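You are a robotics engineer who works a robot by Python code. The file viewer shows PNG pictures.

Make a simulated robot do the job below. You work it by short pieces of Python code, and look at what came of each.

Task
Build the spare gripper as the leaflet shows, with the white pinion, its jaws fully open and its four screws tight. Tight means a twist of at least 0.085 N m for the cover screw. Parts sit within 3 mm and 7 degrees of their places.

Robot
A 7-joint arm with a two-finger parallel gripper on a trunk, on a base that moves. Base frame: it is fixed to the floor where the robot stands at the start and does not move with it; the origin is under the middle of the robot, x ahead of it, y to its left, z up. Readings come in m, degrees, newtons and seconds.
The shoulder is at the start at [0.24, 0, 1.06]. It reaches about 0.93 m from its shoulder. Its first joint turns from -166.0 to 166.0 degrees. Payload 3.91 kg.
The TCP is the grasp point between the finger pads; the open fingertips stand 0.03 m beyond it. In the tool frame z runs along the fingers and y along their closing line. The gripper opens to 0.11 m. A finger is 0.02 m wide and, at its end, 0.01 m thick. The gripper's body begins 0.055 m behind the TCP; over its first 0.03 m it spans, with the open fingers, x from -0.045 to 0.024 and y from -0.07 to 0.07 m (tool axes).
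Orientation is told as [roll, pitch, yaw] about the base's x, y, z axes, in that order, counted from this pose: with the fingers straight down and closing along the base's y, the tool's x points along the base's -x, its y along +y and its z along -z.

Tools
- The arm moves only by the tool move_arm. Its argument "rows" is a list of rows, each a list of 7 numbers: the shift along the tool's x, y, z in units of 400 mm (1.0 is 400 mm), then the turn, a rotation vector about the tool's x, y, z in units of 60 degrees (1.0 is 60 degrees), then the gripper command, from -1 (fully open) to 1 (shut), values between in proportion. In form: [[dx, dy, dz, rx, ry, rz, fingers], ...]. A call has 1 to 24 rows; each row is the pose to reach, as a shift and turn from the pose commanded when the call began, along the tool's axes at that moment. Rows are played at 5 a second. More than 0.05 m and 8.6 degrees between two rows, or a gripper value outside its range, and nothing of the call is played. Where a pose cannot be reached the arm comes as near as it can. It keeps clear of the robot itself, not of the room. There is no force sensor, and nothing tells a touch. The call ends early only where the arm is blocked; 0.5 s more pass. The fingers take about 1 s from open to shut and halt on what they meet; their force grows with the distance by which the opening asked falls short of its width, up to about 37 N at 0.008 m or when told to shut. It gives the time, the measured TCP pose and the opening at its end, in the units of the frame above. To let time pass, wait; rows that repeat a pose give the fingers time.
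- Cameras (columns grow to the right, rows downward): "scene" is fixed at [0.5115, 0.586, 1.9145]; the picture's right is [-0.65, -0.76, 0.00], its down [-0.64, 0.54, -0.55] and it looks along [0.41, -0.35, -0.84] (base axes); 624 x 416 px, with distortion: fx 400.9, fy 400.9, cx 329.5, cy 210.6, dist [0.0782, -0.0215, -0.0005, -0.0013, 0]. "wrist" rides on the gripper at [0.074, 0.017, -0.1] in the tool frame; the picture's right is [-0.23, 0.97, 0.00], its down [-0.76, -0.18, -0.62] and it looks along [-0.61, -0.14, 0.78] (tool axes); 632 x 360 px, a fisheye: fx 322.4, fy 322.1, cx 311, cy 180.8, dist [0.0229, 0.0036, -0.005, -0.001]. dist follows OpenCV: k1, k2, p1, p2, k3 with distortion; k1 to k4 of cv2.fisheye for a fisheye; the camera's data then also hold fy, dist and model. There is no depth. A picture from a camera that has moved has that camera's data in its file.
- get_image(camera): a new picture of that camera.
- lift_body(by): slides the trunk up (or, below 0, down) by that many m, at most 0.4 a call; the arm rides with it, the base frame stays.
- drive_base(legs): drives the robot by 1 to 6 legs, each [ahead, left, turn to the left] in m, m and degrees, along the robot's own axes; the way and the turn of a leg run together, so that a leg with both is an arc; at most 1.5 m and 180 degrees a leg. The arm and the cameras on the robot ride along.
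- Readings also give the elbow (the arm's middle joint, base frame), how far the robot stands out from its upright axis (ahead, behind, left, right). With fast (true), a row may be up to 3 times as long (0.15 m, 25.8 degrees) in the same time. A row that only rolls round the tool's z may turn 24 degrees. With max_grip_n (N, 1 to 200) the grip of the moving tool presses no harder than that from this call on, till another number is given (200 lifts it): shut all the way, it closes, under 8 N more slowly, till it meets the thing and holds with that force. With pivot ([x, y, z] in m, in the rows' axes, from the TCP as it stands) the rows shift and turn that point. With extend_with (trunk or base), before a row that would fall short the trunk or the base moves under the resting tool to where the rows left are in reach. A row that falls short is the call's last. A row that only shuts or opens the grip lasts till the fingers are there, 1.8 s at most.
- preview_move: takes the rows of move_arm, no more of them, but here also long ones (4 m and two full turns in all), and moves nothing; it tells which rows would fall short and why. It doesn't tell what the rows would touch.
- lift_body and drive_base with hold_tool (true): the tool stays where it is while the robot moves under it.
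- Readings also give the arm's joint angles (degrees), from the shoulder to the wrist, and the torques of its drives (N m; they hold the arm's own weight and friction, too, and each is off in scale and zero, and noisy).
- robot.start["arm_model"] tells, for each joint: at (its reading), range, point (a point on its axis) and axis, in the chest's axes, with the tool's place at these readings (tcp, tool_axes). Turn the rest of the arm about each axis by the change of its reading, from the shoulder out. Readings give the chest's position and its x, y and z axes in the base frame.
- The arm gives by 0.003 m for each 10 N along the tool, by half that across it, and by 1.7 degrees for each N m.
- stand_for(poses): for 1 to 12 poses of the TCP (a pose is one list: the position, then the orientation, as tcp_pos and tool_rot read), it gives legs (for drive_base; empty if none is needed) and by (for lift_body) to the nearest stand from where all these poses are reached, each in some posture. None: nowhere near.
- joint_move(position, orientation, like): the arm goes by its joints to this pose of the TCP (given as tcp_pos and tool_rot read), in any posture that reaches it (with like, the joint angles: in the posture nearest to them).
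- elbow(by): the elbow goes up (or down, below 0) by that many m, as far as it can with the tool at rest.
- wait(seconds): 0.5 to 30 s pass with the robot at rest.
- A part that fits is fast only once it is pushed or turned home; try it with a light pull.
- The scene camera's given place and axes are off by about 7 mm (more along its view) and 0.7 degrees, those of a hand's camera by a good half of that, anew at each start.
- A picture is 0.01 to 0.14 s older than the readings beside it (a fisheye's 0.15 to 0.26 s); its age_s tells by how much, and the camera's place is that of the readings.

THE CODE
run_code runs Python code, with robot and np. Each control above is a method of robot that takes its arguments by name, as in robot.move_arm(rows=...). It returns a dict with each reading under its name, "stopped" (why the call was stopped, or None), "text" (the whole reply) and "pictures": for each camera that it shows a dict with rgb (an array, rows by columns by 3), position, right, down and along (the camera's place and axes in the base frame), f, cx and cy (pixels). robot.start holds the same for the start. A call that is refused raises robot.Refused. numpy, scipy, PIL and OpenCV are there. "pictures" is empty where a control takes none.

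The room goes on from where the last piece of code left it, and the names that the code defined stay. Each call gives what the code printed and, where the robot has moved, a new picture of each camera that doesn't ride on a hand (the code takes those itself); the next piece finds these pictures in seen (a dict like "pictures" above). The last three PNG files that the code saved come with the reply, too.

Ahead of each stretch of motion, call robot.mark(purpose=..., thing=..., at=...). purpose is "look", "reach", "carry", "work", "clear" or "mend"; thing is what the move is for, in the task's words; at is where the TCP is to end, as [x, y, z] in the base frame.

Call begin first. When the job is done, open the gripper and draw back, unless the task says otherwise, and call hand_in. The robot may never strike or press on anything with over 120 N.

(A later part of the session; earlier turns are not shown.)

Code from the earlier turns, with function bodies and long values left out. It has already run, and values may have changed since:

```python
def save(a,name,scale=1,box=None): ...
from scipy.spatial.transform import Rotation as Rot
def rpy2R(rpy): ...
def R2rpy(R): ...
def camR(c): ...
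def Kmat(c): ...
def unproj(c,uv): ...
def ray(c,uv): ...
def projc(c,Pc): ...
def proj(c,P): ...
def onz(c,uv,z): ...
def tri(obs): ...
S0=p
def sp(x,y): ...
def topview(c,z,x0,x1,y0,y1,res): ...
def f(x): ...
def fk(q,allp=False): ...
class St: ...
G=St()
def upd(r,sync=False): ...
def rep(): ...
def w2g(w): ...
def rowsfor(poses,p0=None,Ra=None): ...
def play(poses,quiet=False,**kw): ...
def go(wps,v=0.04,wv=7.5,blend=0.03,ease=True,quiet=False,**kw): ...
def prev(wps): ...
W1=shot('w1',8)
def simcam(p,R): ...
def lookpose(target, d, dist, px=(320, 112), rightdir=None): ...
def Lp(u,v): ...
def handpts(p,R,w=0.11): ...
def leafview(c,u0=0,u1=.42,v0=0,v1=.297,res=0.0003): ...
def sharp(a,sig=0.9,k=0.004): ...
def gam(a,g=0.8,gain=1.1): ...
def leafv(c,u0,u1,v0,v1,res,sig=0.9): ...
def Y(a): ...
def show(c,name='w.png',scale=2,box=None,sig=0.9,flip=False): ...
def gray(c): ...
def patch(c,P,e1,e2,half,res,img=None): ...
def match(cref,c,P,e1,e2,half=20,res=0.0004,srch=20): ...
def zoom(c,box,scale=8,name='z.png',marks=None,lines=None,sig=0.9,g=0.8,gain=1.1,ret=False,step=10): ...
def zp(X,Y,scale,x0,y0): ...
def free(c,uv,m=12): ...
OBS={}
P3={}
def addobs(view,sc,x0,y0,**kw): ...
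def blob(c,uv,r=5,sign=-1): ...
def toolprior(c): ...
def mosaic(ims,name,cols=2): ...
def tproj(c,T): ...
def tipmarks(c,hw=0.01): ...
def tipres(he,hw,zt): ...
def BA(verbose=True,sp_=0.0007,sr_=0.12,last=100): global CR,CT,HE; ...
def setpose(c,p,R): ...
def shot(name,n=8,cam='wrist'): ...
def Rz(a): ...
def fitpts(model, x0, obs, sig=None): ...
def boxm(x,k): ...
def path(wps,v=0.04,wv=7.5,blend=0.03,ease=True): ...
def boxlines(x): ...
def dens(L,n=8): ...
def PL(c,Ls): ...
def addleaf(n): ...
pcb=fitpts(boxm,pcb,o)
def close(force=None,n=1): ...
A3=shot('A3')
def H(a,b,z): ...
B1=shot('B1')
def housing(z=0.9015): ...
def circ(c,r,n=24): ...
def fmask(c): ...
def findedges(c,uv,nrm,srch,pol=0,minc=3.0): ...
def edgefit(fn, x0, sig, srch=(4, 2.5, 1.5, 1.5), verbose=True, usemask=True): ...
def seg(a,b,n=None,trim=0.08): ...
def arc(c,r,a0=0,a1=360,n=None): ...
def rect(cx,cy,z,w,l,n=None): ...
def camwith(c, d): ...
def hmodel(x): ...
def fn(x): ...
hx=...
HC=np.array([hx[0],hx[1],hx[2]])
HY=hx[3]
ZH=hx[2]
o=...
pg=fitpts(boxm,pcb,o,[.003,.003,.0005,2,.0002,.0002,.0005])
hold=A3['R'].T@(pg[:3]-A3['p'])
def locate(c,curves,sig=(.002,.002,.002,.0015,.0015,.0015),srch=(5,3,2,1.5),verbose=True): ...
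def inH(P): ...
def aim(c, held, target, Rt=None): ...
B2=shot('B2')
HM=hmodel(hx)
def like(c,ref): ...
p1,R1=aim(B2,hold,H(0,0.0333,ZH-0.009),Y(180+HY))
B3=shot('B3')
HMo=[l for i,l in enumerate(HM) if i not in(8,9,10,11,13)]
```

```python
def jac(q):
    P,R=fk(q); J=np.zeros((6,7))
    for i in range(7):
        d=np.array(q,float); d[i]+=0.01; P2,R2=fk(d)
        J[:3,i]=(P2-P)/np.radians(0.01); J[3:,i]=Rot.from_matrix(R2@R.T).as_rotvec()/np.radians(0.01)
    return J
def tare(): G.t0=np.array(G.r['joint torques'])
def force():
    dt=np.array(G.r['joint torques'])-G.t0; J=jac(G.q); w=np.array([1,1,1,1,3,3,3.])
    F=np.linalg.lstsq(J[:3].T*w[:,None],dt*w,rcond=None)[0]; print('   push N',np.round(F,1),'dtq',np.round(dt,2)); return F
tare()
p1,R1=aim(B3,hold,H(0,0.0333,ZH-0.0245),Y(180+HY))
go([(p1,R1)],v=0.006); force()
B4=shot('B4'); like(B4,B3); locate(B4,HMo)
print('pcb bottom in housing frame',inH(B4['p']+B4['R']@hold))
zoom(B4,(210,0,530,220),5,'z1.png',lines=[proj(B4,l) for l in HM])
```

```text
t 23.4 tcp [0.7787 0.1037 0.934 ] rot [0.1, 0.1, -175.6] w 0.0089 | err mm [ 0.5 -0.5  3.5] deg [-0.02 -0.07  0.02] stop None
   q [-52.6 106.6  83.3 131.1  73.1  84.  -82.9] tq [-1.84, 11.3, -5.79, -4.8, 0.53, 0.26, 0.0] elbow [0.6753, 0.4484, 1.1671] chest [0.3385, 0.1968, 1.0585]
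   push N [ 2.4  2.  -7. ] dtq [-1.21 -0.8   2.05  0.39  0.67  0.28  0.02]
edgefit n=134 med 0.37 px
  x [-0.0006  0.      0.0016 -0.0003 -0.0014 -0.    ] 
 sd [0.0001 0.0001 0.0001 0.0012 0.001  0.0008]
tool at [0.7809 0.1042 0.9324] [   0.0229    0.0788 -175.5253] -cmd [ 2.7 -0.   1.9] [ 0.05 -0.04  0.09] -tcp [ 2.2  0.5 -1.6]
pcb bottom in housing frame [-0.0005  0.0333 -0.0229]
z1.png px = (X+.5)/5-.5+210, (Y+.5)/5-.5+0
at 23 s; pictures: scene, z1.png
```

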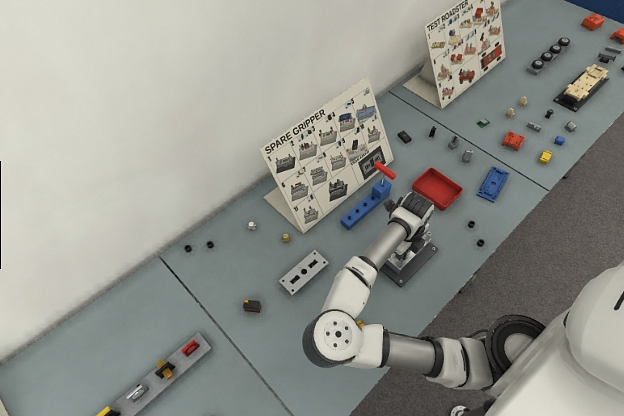

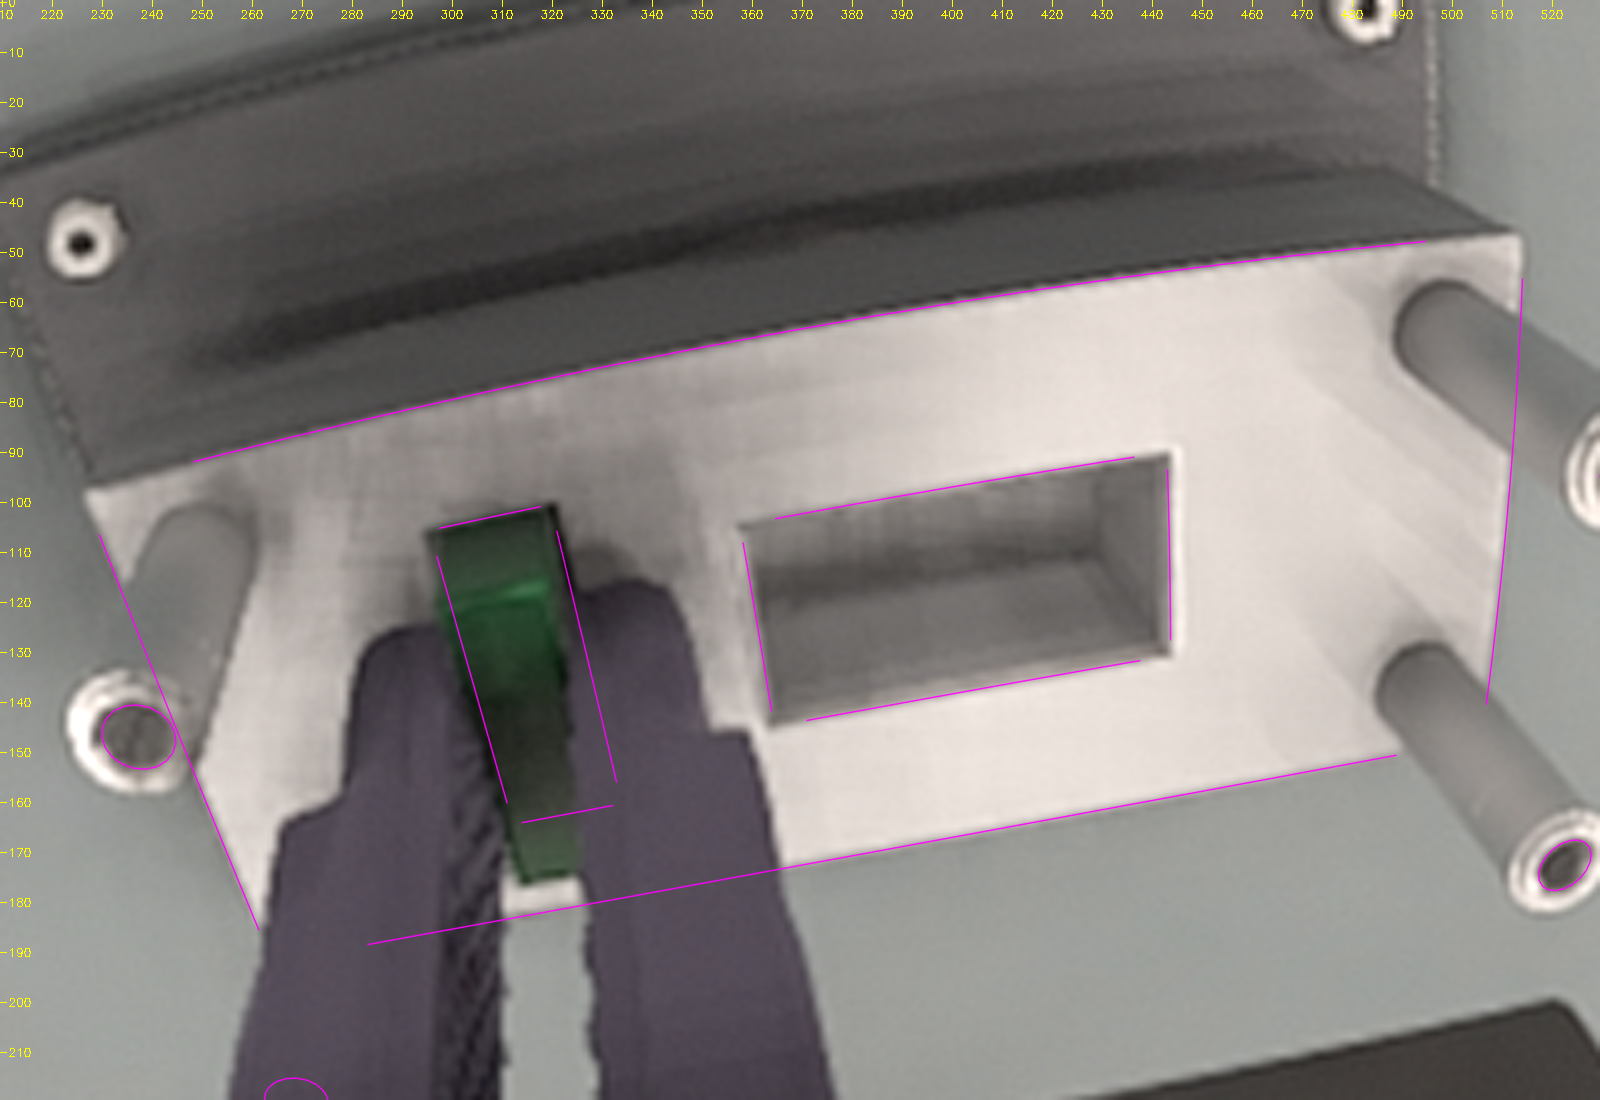

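```python
robot.mark(purpose='work',thing='green board',at=list(H(0,0.0333,0.93)))
go([(G.p+[0,0,-0.004],None)],v=0.003); force()
B5=shot('B5'); setpose(B5,B4['p'],B4['R']); locate(B5,HMo)
print('pcb bottom in housing frame',inH(B5['p']+B5['R']@hold))
zoom(B5,(210,0,530,220),5,'z1.png',lines=[proj(B5,l) for l in HM])
```

```text
t 24.1 tcp [0.7787 0.1037 0.934 ] rot [0.1, 0.2, -175.5] w 0.0089 | err mm [ 0.5 -0.5  7.5] deg [-0.02 -0.17  0.12] stop None
   q [-52.5 106.6  83.4 131.1  73.2  84.  -83. ] tq [0.13, 9.96, -3.21, -3.81, 0.11, -0.18, 0.01] elbow [0.674, 0.4493, 1.1654] chest [0.3384, 0.1971, 1.0585]
   push N [  1.2  -1.  -15.7] dtq [ 0.76 -2.14  4.63  1.38  0.25 -0.16  0.03]
edgefit n=133 med 0.38 px
  x [-0.0001 -0.0001 -0.0001 -0.0001 -0.0015  0.0007] 
 sd [0.0001 0.0001 0.0001 0.0012 0.001  0.0008]
tool at [0.7808 0.1041 0.9323] [   0.0356    0.1657 -175.4873] -cmd [ 2.6 -0.1  5.8] [ 0.04 -0.13  0.13] -tcp [ 2.1  0.4 -1.7]
pcb bottom in housing frame [-0.0005  0.0333 -0.023 ]
z1.png px = (X+.5)/5-.5+210, (Y+.5)/5-.5+0
at 24 s; pictures: scene, z1.png
```

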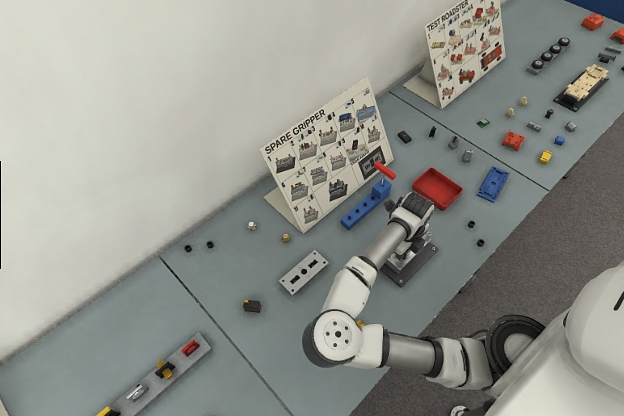

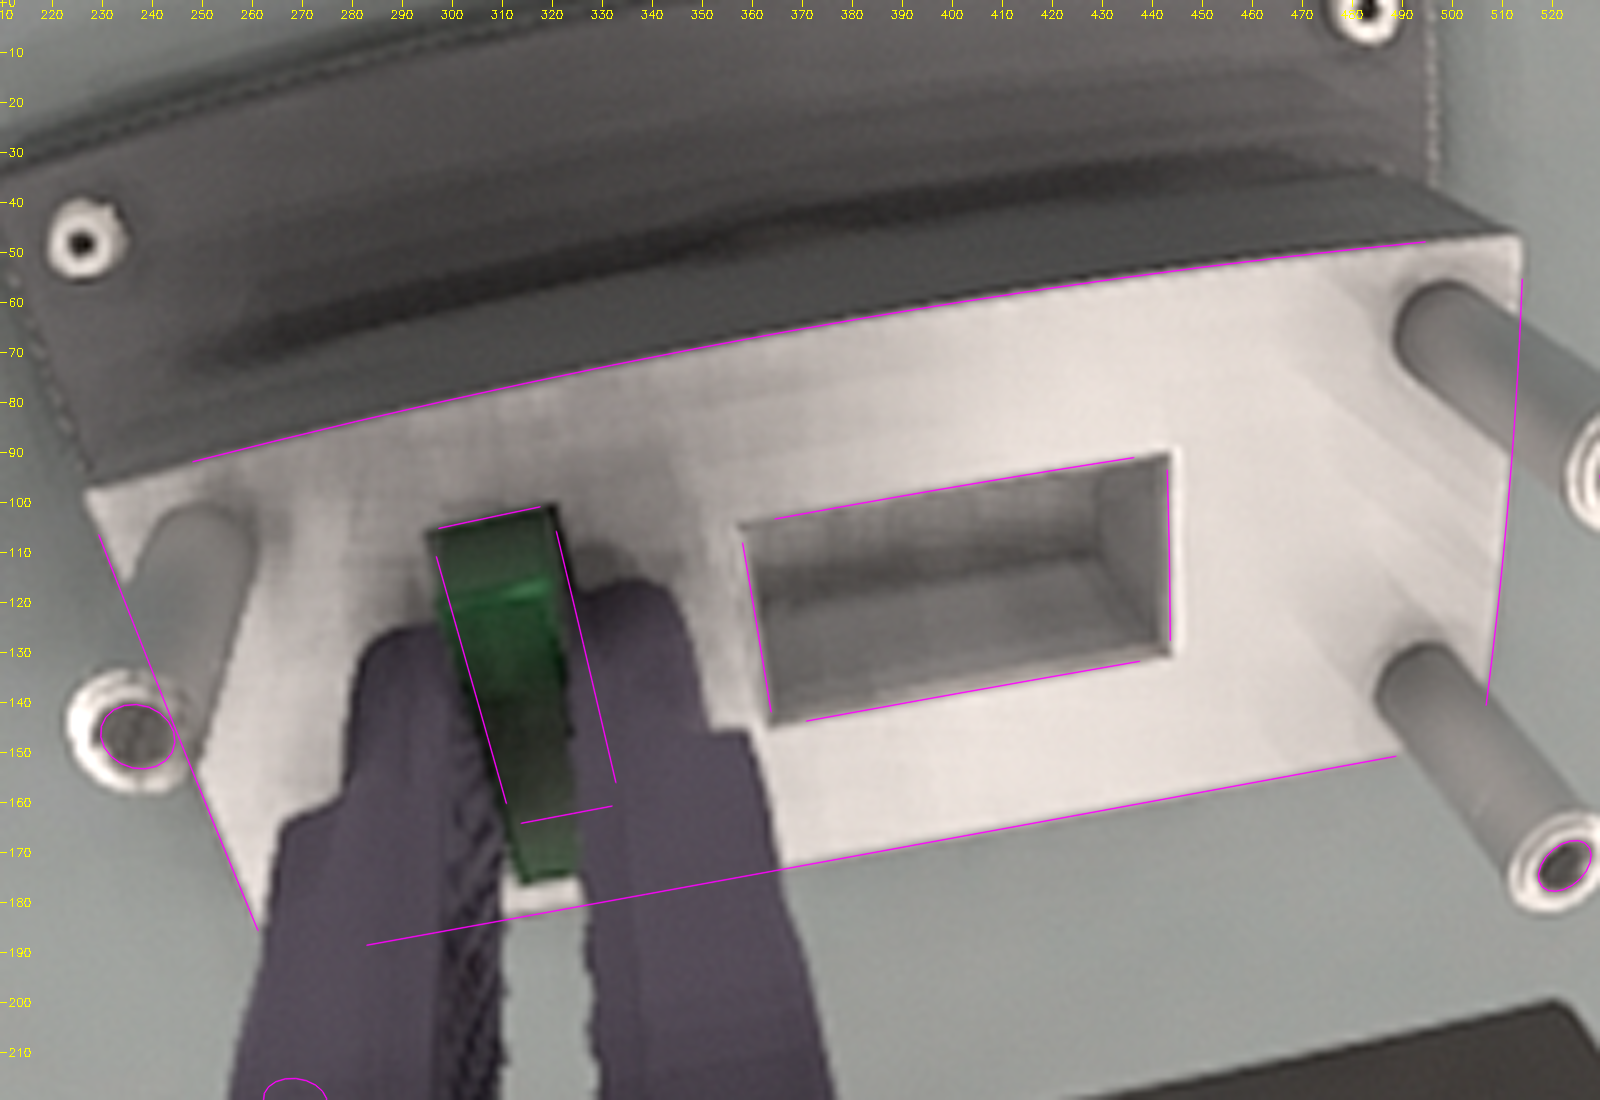

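```python
go([(G.p+[0,0,0.0072],None)],v=0.004); force()
B6=shot('B6'); setpose(B6,B4['p'],B4['R']); locate(B6,HMo)
print('pcb bottom in housing frame',inH(B6['p']+B6['R']@hold))
```

```text
t 25.0 tcp [0.7787 0.1037 0.934 ] rot [0.1, 0.1, -175.6] w 0.0089 | err mm [ 0.5 -0.5  0.3] deg [-0.02 -0.07  0.02] stop None
   q [-52.6 106.7  83.2 131.2  73.   84.  -83. ] tq [-1.11, 12.91, -8.23, -5.05, -0.14, 0.12, 0.02] elbow [0.6752, 0.4514, 1.1658] chest [0.3382, 0.1982, 1.058]
   push N [-0.3  1.   2.1] dtq [-0.48  0.81 -0.39  0.14  0.    0.14  0.04]
edgefit n=134 med 0.37 px
  x [ 0.      0.     -0.     -0.0001 -0.0014  0.0003] 
 sd [0.0001 0.0001 0.0001 0.0012 0.001  0.0008]
tool at [0.7809 0.1042 0.9324] [   0.0373    0.1584 -175.5083] -cmd [ 2.7 -0.  -1.3] [ 0.04 -0.12  0.11] -tcp [ 2.2  0.5 -1.6]
pcb bottom in housing frame [-0.0004  0.0334 -0.0229]
at 25 s; pictures: scene
```

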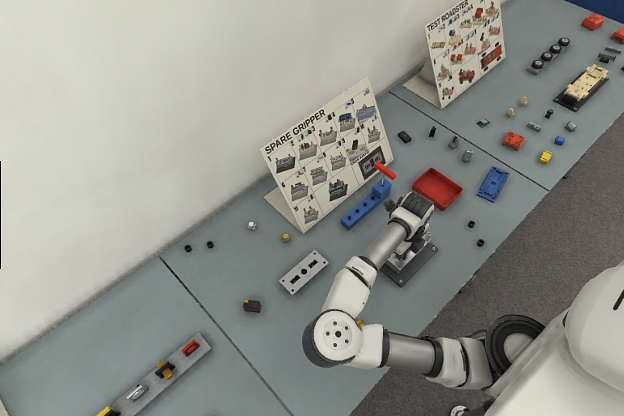

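```python
def boxm(x,k): return np.array([x[0],x[1],x[2]])+Rz(x[3])@np.array([k[0]*x[4]/2,k[1]*x[5]/2,k[2]*x[6]])
ZT=0.8473
o=[(W1,k,zp(*u,8,440,20)) for k,u in [((-1,1,0),(1163,648)),((-1,-1,0),(1115,700)),((-1,1,1),(1240,705)),((1,-1,1),(1250,852))]]
o+=[(S0,k,np.array(sp(*u))) for k,u in [((-1,1,0),(159,1010)),((1,1,0),(98,1007)),((-1,-1,1),(160,963))]]
sv=fitpts(boxm,[0.945,0.5,ZT,45,0.04,0.02,0.036],o,[.02,.02,.0005,20,.001,.001,.004])
OFF=np.array([0.002,0,0.001])
robot.mark(purpose='clear',thing='green board',at=list(H(0,0.0333,0.99)))
play([(G.p+[0,0,-0.001],G.R,w2g(0.022))],quiet=True)
robot.mark(purpose='reach',thing='servo',at=[sv[0],sv[1],0.903])
go([(G.p+[0,0,0.06],None,None,0.03),(H(0.03,0.12,1.01),Y(150),w2g(0.045)),([sv[0],sv[1],0.965]-OFF,Y(sv[3]))])
C1=shot('C1'); show(C1); zoom(C1,(250,40,390,170),8,'z1.png',lines=PL(C1,boxlines(sv)))
```

```text
fit [ 0.9417  0.5015  0.848  46.1123  0.0405  0.0196  0.033 ] 
 sd [0.0005 0.0005 0.0004 1.0787 0.0007 0.0006 0.0008] 
 res px [-0.5 -0.6 -0.5 -0.   0.2  0.1 -0.2 -0.  -0.1  0.   0.1 -0.  -1.   0.3]
t 30.8 tcp [0.9426 0.5036 0.9633] rot [-0.3, -0.3, 46.0] w 0.045 | err mm [ 2.9  2.1 -0.7] deg [ 0.01 -0.42 -0.11] stop None
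   q [-71.2  95.8  80.5  79.5  85.9 100.1 124.9] tq [-1.06, 19.65, -8.74, -2.91, -0.05, 0.13, -0.04] elbow [0.5878, 0.5241, 1.104] chest [0.3382, 0.1982, 1.0576]
z1.png px = (X+.5)/8-.5+250, (Y+.5)/8-.5+40
at 31 s; pictures: scene, w.png, z1.png
```

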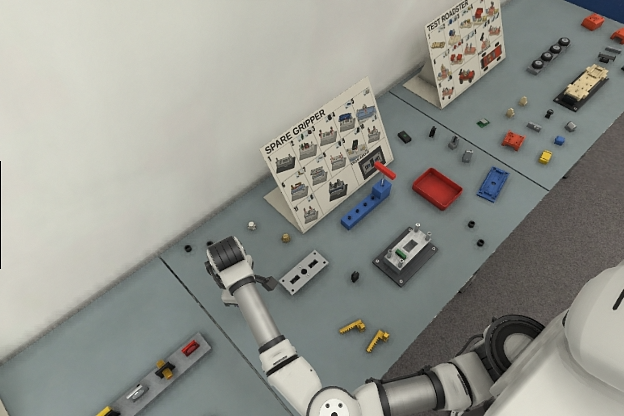

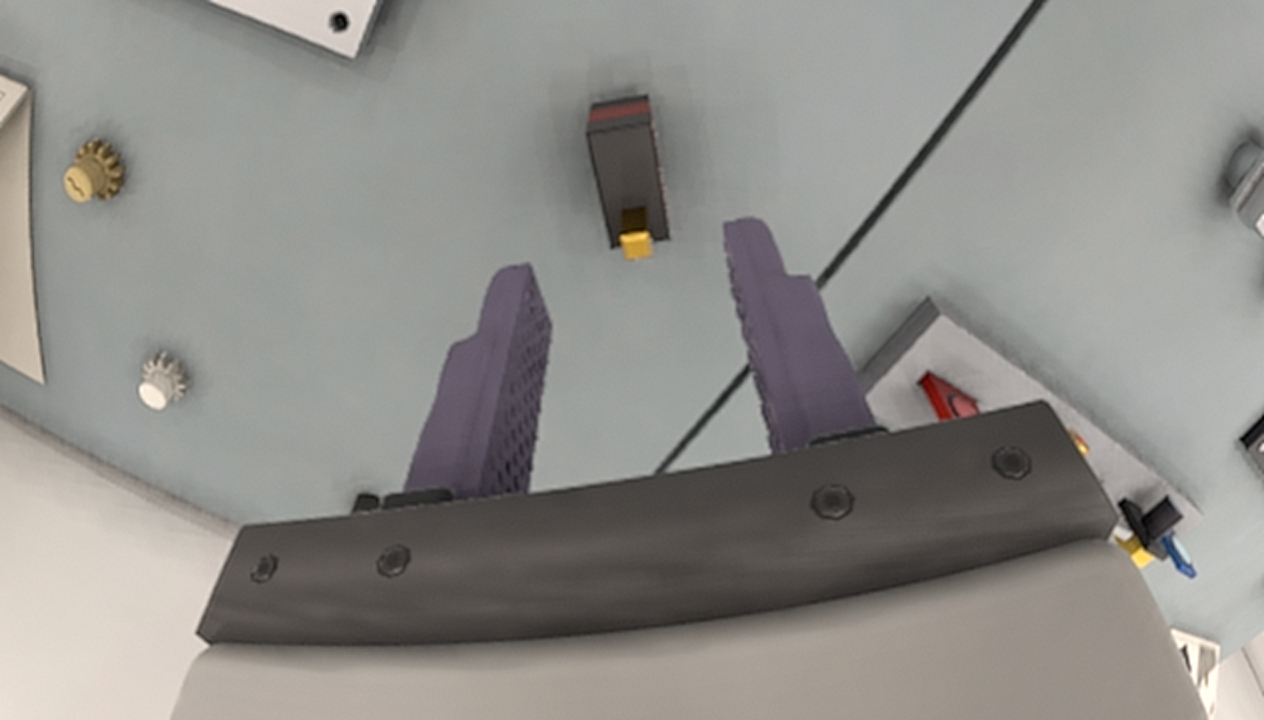

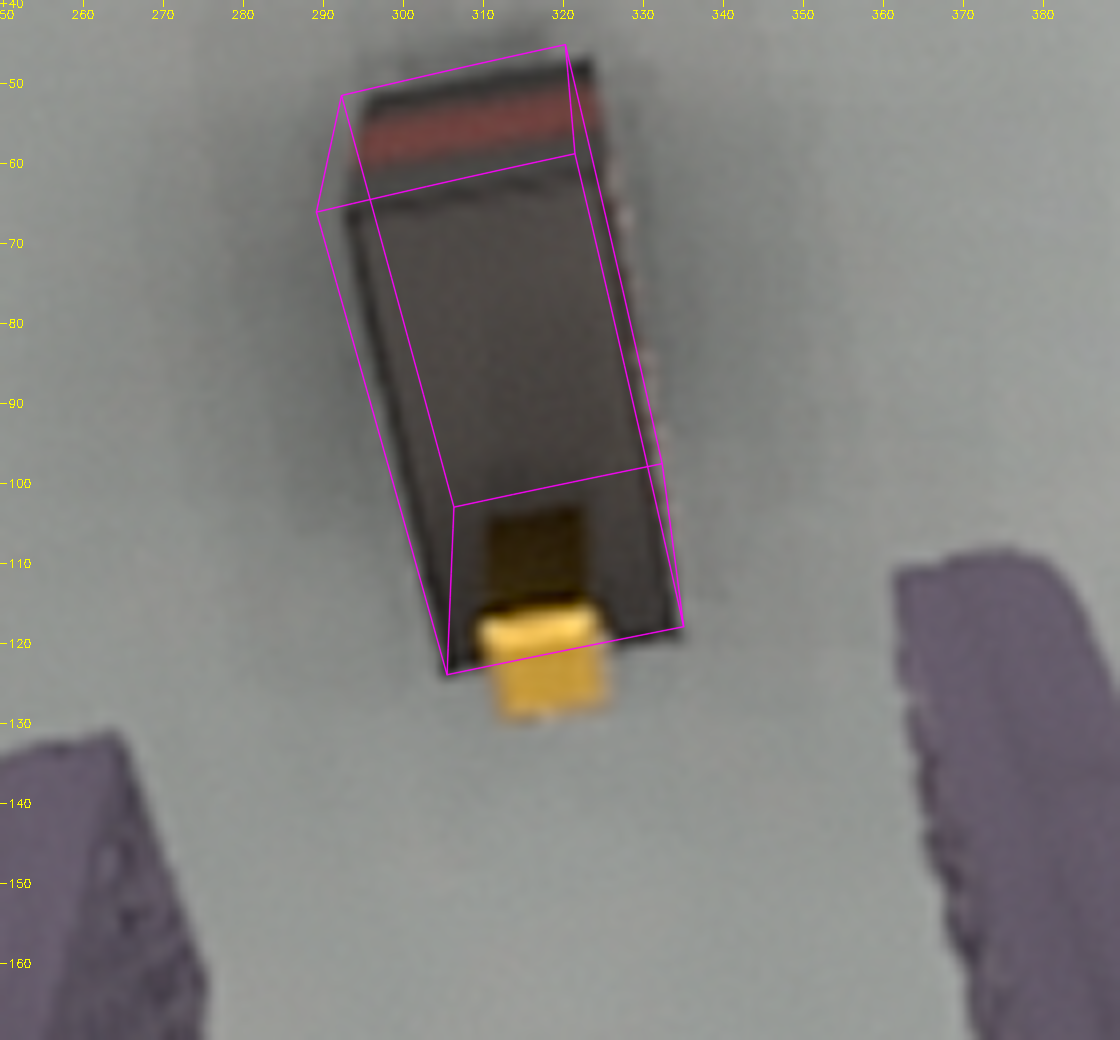

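```python
OBS['cFL']['C1']=blob(C1,(169.3,10.8),8)
addobs('C1',8,250,40,v1=(366,100),v2=(594,57),v3=(442,681),v4=(686,640))
addobs('w1',8,440,20,v2=(1163,648),v1=(1115,700),v3=(1250,852))
BA(last=1)
o=[(W1,k,zp(*u,8,440,20)) for k,u in [((-1,1,0),(1163,648)),((-1,-1,0),(1115,700)),((-1,1,1),(1240,705)),((1,-1,1),(1250,852))]]
o+=[(C1,k,zp(*u,8,250,40)) for k,u in [((-1,-1,0),(366,100)),((-1,1,0),(594,57)),((1,-1,1),(442,681)),((1,1,1),(686,640)),((-1,-1,1),(342,213))]]
sv=fitpts(boxm,sv,o,[.02,.02,.0005,20,.001,.001,.004])
mosaic([zoom(C1,(20,58,80,118),10,ret=True),zoom(C1,(50,160,110,220),10,ret=True)],'z1.png')
```

```text
HE mm [ 3.1438 -2.0752 -4.2461] deg [-0.0634  0.5709 -0.0288] sd [0.348  0.2627 0.4497] [0.0715 0.1011 0.0721]
C1 n=4 rms 0.12 -tcp [ 0.1 -0.4 -0.2] -cam [ 1.  -0.7  0.5] -cmd [ 3.   1.7 -0.9] rot-cmd [-0.12 -0.35 -0.12]
fit [ 0.9425  0.5023  0.8481 43.279   0.0406  0.0198  0.0323] 
 sd [0.0002 0.0002 0.0004 0.302  0.0003 0.0002 0.0007] 
 res px [ 0.1 -0.3 -0.2  0.   0.5  0.2 -0.8  0.6 -0.2 -0.2 -0.1  0.2  0.5 -0.3  0.   0.2  0.1 -0. ]
at 31 s; pictures: z1.png
```

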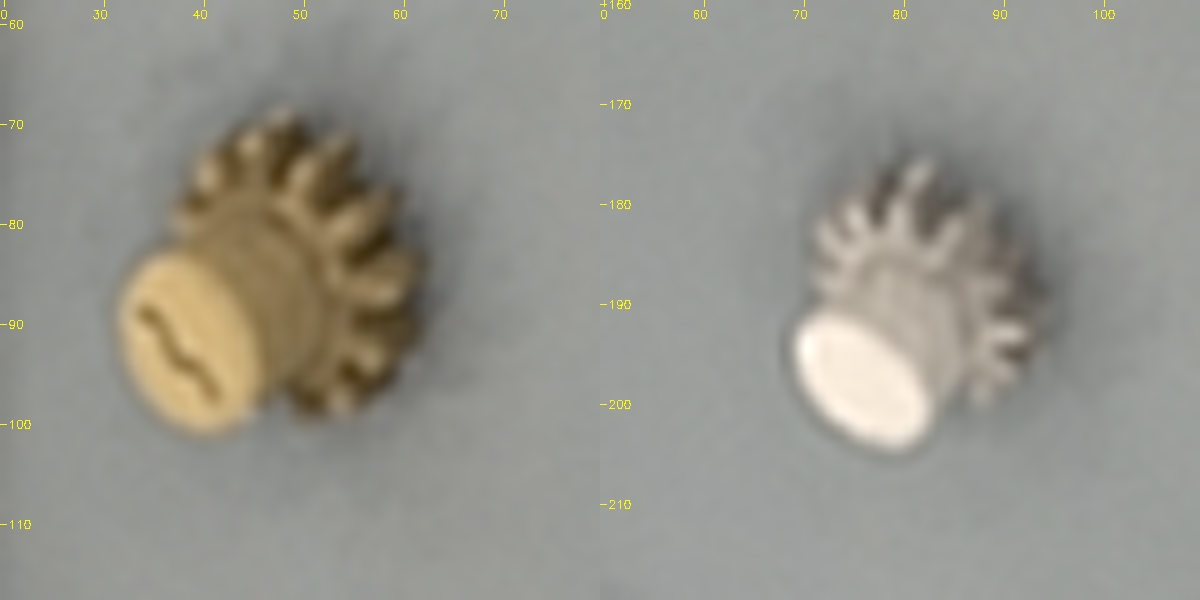

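```python
p1,R1=aim(C1,np.zeros(3),[sv[0],sv[1],0.9032],Y(sv[3]))
go([(p1+[0,0,0.025],R1,w2g(0.036)),(p1,None,None,0.015)])
C2a=shot('C2a',4)
close(30)
C2=shot('C2'); like(C2,C1); like(C2a,C1)
mosaic([zoom(C2a,(260,60,380,210),6,ret=True,lines=PL(C2a,boxlines(sv))),zoom(C2,(260,60,380,210),6,ret=True,lines=PL(C2,boxlines(sv)))],'z1.png'); show(C2)
```

```text
t 32.2 tcp [0.9408 0.5006 0.903 ] rot [0.4, 0.1, 43.6] w 0.0354 | err mm [ 1.3  0.  -1.1] deg [ 0.09 -0.    0.2 ] stop None
   q [-72.   91.6  84.4  81.9  89.2  96.2 126.4] tq [-0.89, 19.14, -9.23, -2.72, -0.15, 0.19, 0.0] elbow [0.5856, 0.53, 1.0725] chest [0.3383, 0.1983, 1.0576]
t 33.3 tcp [0.9407 0.5006 0.9031] rot [0.2, 0.1, 43.5] w 0.0193 | err mm [ 1.2  0.  -1. ] deg [-0.06 -0.14  0.1 ] stop None
   q [-72.   91.6  84.4  81.9  89.2  96.1 126.4] tq [-0.67, 19.08, -9.05, -2.85, -0.13, 0.21, 0.01] elbow [0.5856, 0.53, 1.0725] chest [0.3382, 0.1983, 1.0576]
at 33 s; pictures: scene, z1.png, w.png
```

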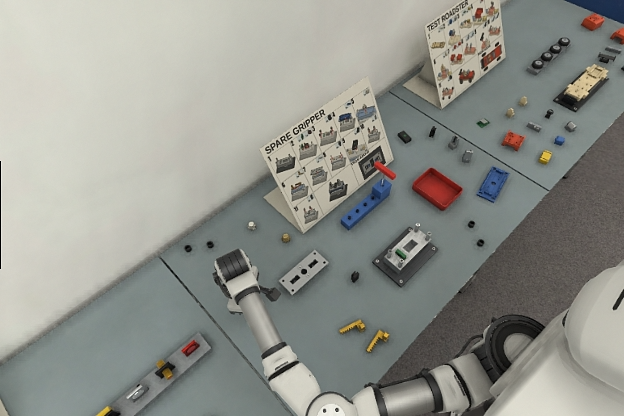

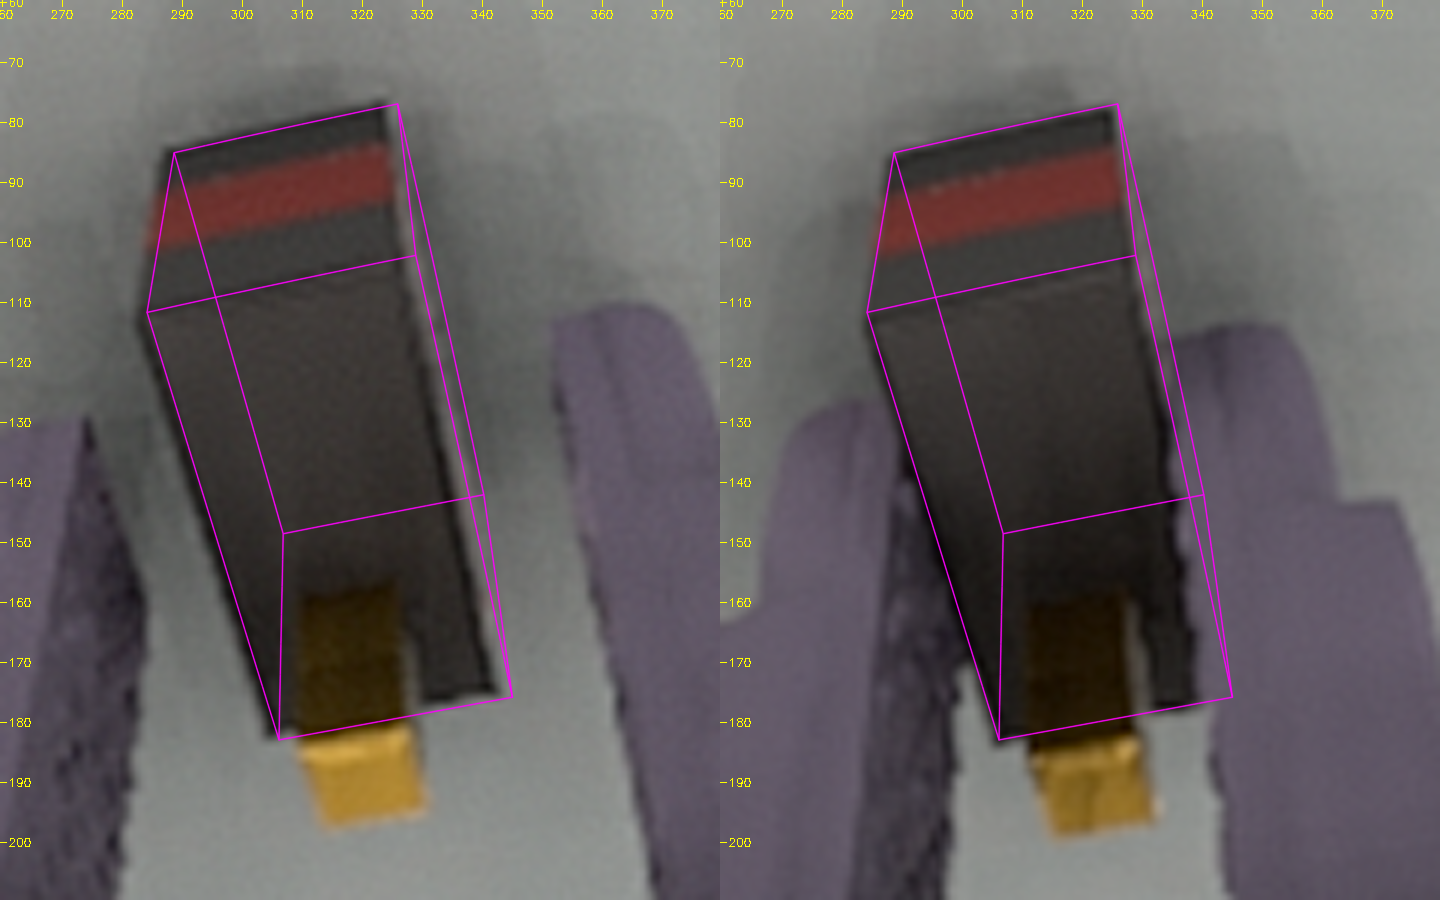

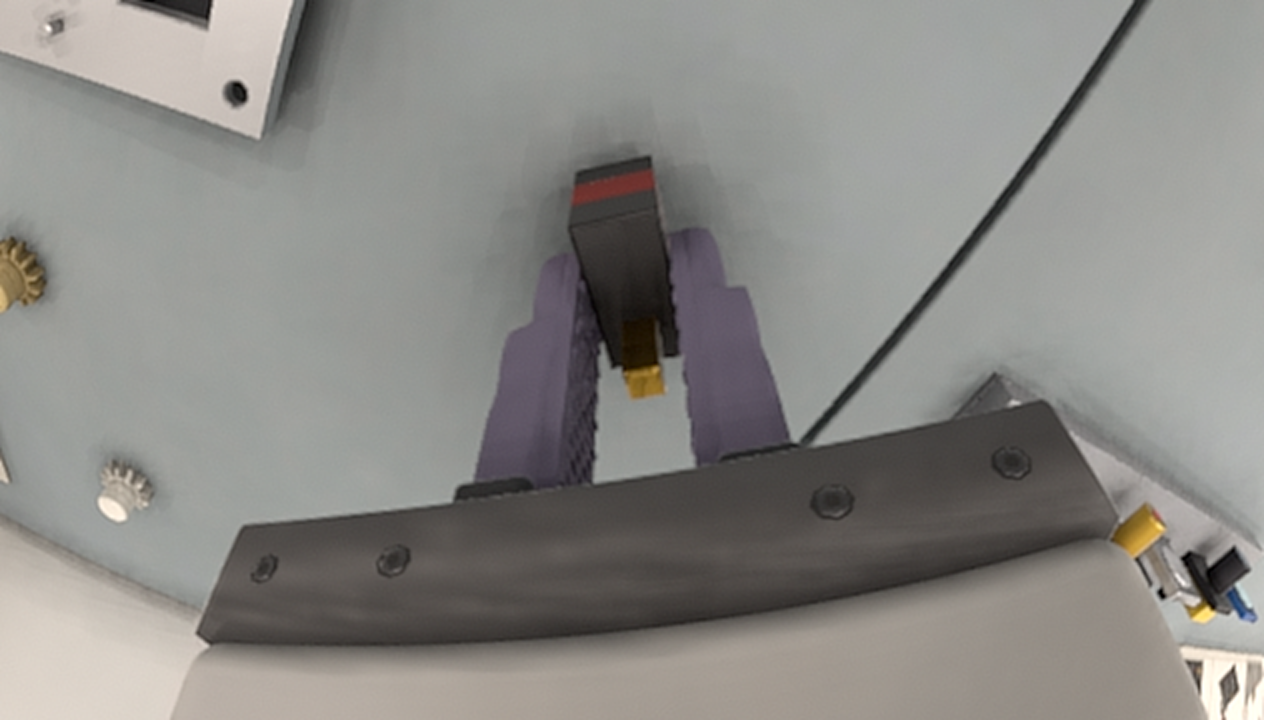

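```python
o=[(C2,k,zp(u[0]-720,u[1],6,260,60)) for k,u in [((-1,-1,0),(893,153)),((-1,1,0),(1115,106)),((1,-1,1),(995,749)),((-1,-1,1),(866,318))]]
sg=fitpts(boxm,sv,o,[.003,.003,.0004,2,.0003,.0003,.0007])
hold=C2['R'].T@(sg[:3]-C2['p']); print(hold,sg[3]-R2rpy(C2['R'])[2])
robot.mark(purpose='carry',thing='servo',at=list(H(0,-0.01,0.933)))
OFF=np.array([0.002,0,0])
go([(G.p+[0,0,0.08],None),(H(0.02,0.12,1.015),Y(80)),(H(0,-0.01,1.005),Y(90+HY)),(H(0,-0.01,0.965)-OFF,None,None,0.025)])
D1=shot('D1'); setpose(D1,D1['cp']+OFF,D1['cR']); show(D1)
zoom(D1,(200,0,440,240),5,'z1.png',lines=[proj(D1,l) for l in HM])
```

```text
fit [ 0.9428  0.5023  0.8481 42.9092  0.0407  0.0197  0.033 ] 
 sd [0.0002 0.0002 0.0004 0.3058 0.0002 0.0002 0.0004] 
 res px [ 0.   0.1  0.1  0.1  0.  -0.2 -0.1 -0. ]
[-0.0002 -0.0003  0.0551] -0.36987930688783166
t 37.3 tcp [0.7837 0.0608 0.9654] rot [-0.1, -0.1, 94.4] w 0.0193 | err mm [ 0.8 -0.4  0.4] deg [ 0.11 -0.09 -0.08] stop None
   q [-44.9 106.7  79.7 126.6  70.7  88.1   2.8] tq [-0.99, 12.53, -8.27, -5.36, -0.09, 0.15, 0.04] elbow [0.705, 0.4139, 1.1711] chest [0.339, 0.1968, 1.0606]
z1.png px = (X+.5)/5-.5+200, (Y+.5)/5-.5+0
at 37 s; pictures: scene, w.png, z1.png
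```

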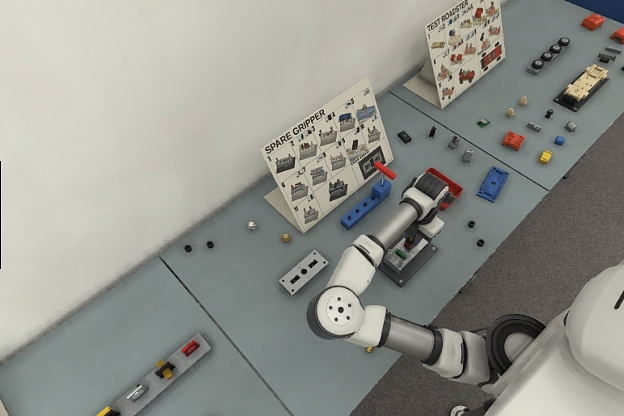

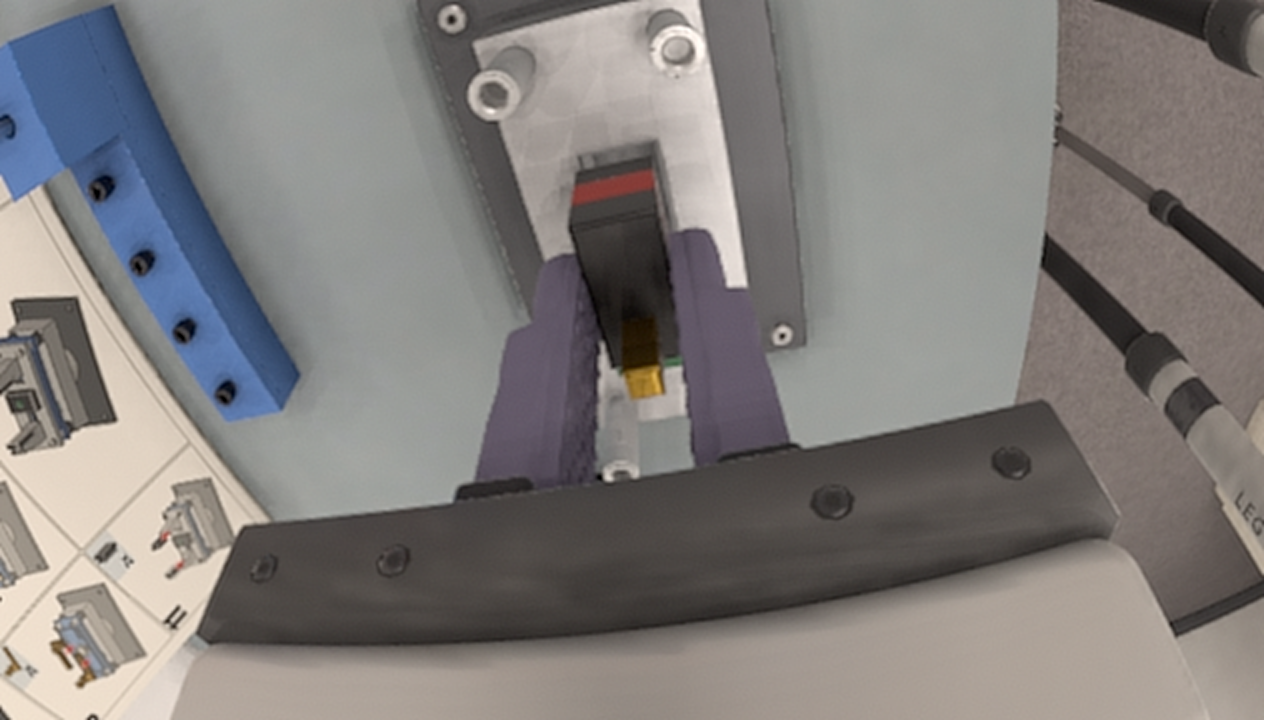

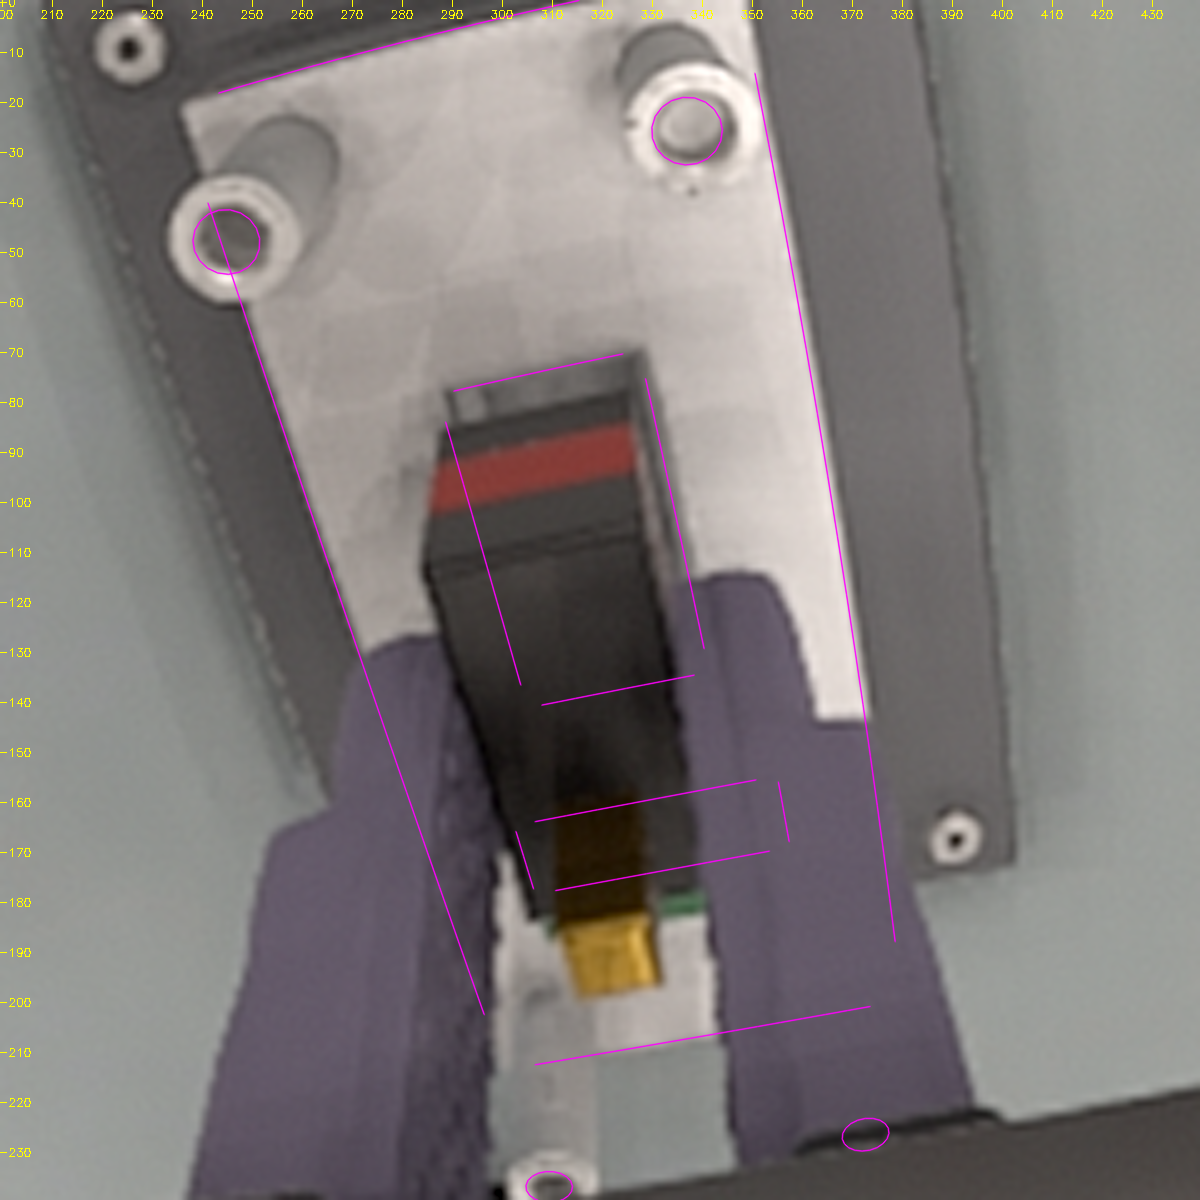

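```python
def ring(c,uv,r):
    # centre of a bright screw head with a dark socket
    return blob(c,uv,r,1)
locate(D1,[HM[0],HM[2],HM[3],HM[7],HM[4][:5],HM[12],HM[14],HM[1][2:8]])
print('servo bottom in housing frame',inH(D1['p']+D1['R']@hold))
for k,uv,r in [('fFR',zp(130,47,5,200,0),10),('fNL',zp(956,838,5,200,0),8)]:
    u=ring(D1,uv,r); print(k,u,proj(D1,P3[k]), inH(onz(D1,u,0.859)))
for c,uv,r in [(B1,(244,34.5),9),(B2,(235,38.5),9),(B3,(232,42),10),(B4,(226,48),10)]: print(inH(onz(c,ring(c,uv,r),0.859)))
p1,R1=aim(D1,hold,H(0,-0.0099,ZH-0.008),Y(90+HY+0.3))
tare()
go([(p1+[0,0,0.011],R1),(p1,None,None,0.005)],v=0.005,blend=0.002); force()
D2=shot('D2'); like(D2,D1); locate(D2,[HM[0],HM[2],HM[3],HM[12],HM[14]])
print('servo bottom in housing frame',inH(D2['p']+D2['R']@hold))
zoom(D2,(200,0,440,240),5,'z1.png',lines=[proj(D2,l) for l in HM])
```

```text
edgefit n=75 med 0.45 px
  x [ 0.0003 -0.      0.001  -0.0011 -0.0008 -0.0009] 
 sd [0.0001 0.0001 0.0003 0.0013 0.0014 0.0012]
tool at [0.7853 0.0612 0.966 ] [-0.0402  0.0667 94.4216] -cmd [ 2.3 -0.   1. ] [-0.06 -0.05 -0.05] -tcp [1.6 0.4 0.6]
servo bottom in housing frame [ 0.0006 -0.0099  0.0109]
fFR [225.75     8.3356] [[225.3514   8.168 ]] [ 0.0437 -0.0747 -0.041 ]
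fNL [390.7983 167.1244] [[390.7299 166.8048]] [-0.0443  0.0744 -0.041 ]
[ 0.0439  0.0744 -0.041 ]
[ 0.0444  0.0743 -0.041 ]
[ 0.0445  0.0742 -0.041 ]
[ 0.0444  0.0743 -0.041 ]
t 38.8 tcp [0.7838 0.061  0.946 ] rot [0.1, -0.5, 94.8] w 0.0193 | err mm [ 1.5 -0.1 -0.1] deg [ 0.43  0.1  -0.03] stop None
   q [-44.3 105.8  82.3 127.3  72.8  86.8   1.8] tq [0.81, 12.7, -8.71, -6.11, 0.14, -1.08, -0.08] elbow [0.7099, 0.4126, 1.163] chest [0.3388, 0.1972, 1.0606]
   push N [ 2.  -5.7 -0.9] dtq [ 1.8   0.17 -0.44 -0.75  0.23 -1.23 -0.12]
edgefit n=60 med 0.27 px
  x [-0.0003  0.0005 -0.0007 -0.0015 -0.0012 -0.0004] 
 sd [0.0001 0.0001 0.0002 0.0013 0.0013 0.0011]
tool at [0.7843 0.0615 0.9464] [-0.0635  0.0917 94.7527] -cmd [2.  0.5 0.3] [-0.15 -0.12 -0.08] -tcp [0.5 0.5 0.4]
servo bottom in housing frame [-0.0002 -0.0095 -0.0087]
z1.png px = (X+.5)/5-.5+200, (Y+.5)/5-.5+0
at 39 s; pictures: scene, z1.png
```

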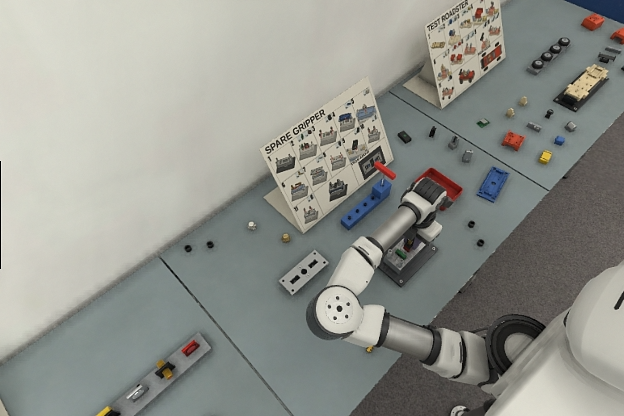

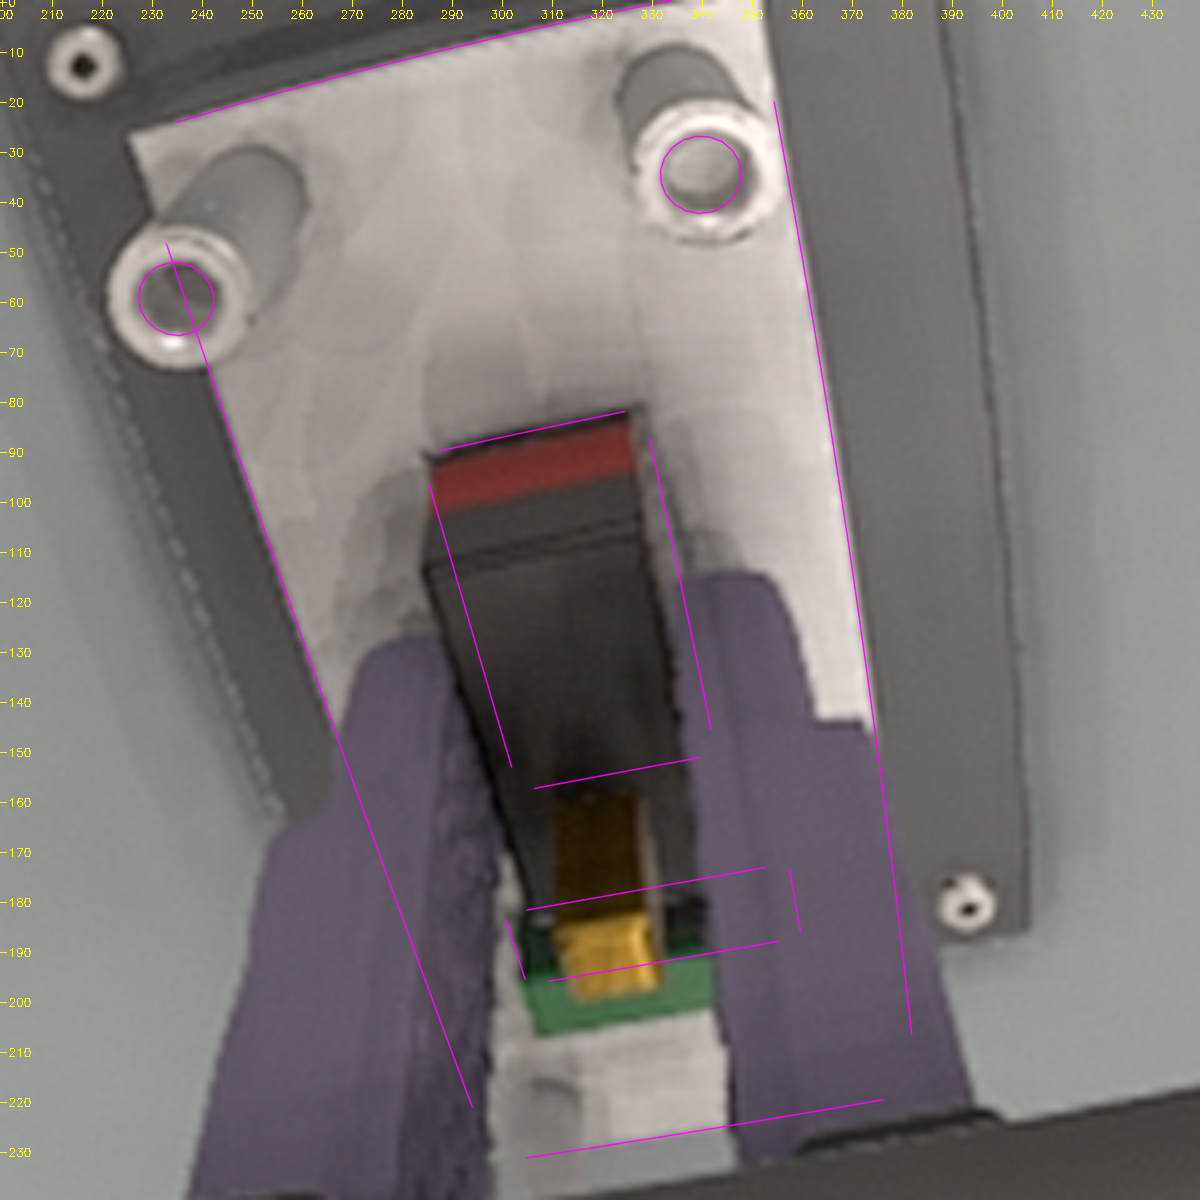

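```python
go([(G.p+[0,0.0008,-0.003],None),(G.p+[0,0.0008,-0.0143-0.004],None)],v=0.005,blend=0.002); force()
D3=shot('D3'); setpose(D3,D2['p']+[0,0,-0.0143],D2['R']); locate(D3,[HM[0],HM[2],HM[3],HM[12],HM[14]])
print('servo bottom in housing frame',inH(D3['p']+D3['R']@hold))
zoom(D3,(200,0,440,240),5,'z1.png',lines=[proj(D3,l) for l in HM])
```

```text
t 40.1 tcp [0.7816 0.0633 0.9338] rot [-0.1, -0.1, 94.8] w 0.0193 | err mm [-0.7  1.4  6. ] deg [ 0.04 -0.14 -0.03] stop None
   q [-44.5 104.9  84.  128.1  74.6  85.5   1.4] tq [0.54, 9.66, -3.66, -2.62, -0.38, -0.67, -0.03] elbow [0.713, 0.413, 1.1561] chest [0.3385, 0.1967, 1.0621]
   push N [ -1.4  -4.1 -16.4] dtq [ 1.53 -2.87  4.61  2.74 -0.29 -0.82 -0.07]
edgefit n=56 med 0.30 px
  x [-0.0001  0.      0.001  -0.0023 -0.001   0.0006] 
 sd [0.0001 0.0001 0.0002 0.0013 0.0013 0.0011]
tool at [0.7843 0.0616 0.9332] [-0.1092  0.2277 94.7858] -cmd [ 1.9 -0.3  5.4] [-0.28 -0.17 -0.04] -tcp [ 2.7 -1.7 -0.6]
servo bottom in housing frame [-0.0003 -0.0096 -0.0219]
z1.png px = (X+.5)/5-.5+200, (Y+.5)/5-.5+0
at 40 s; pictures: scene, z1.png
```

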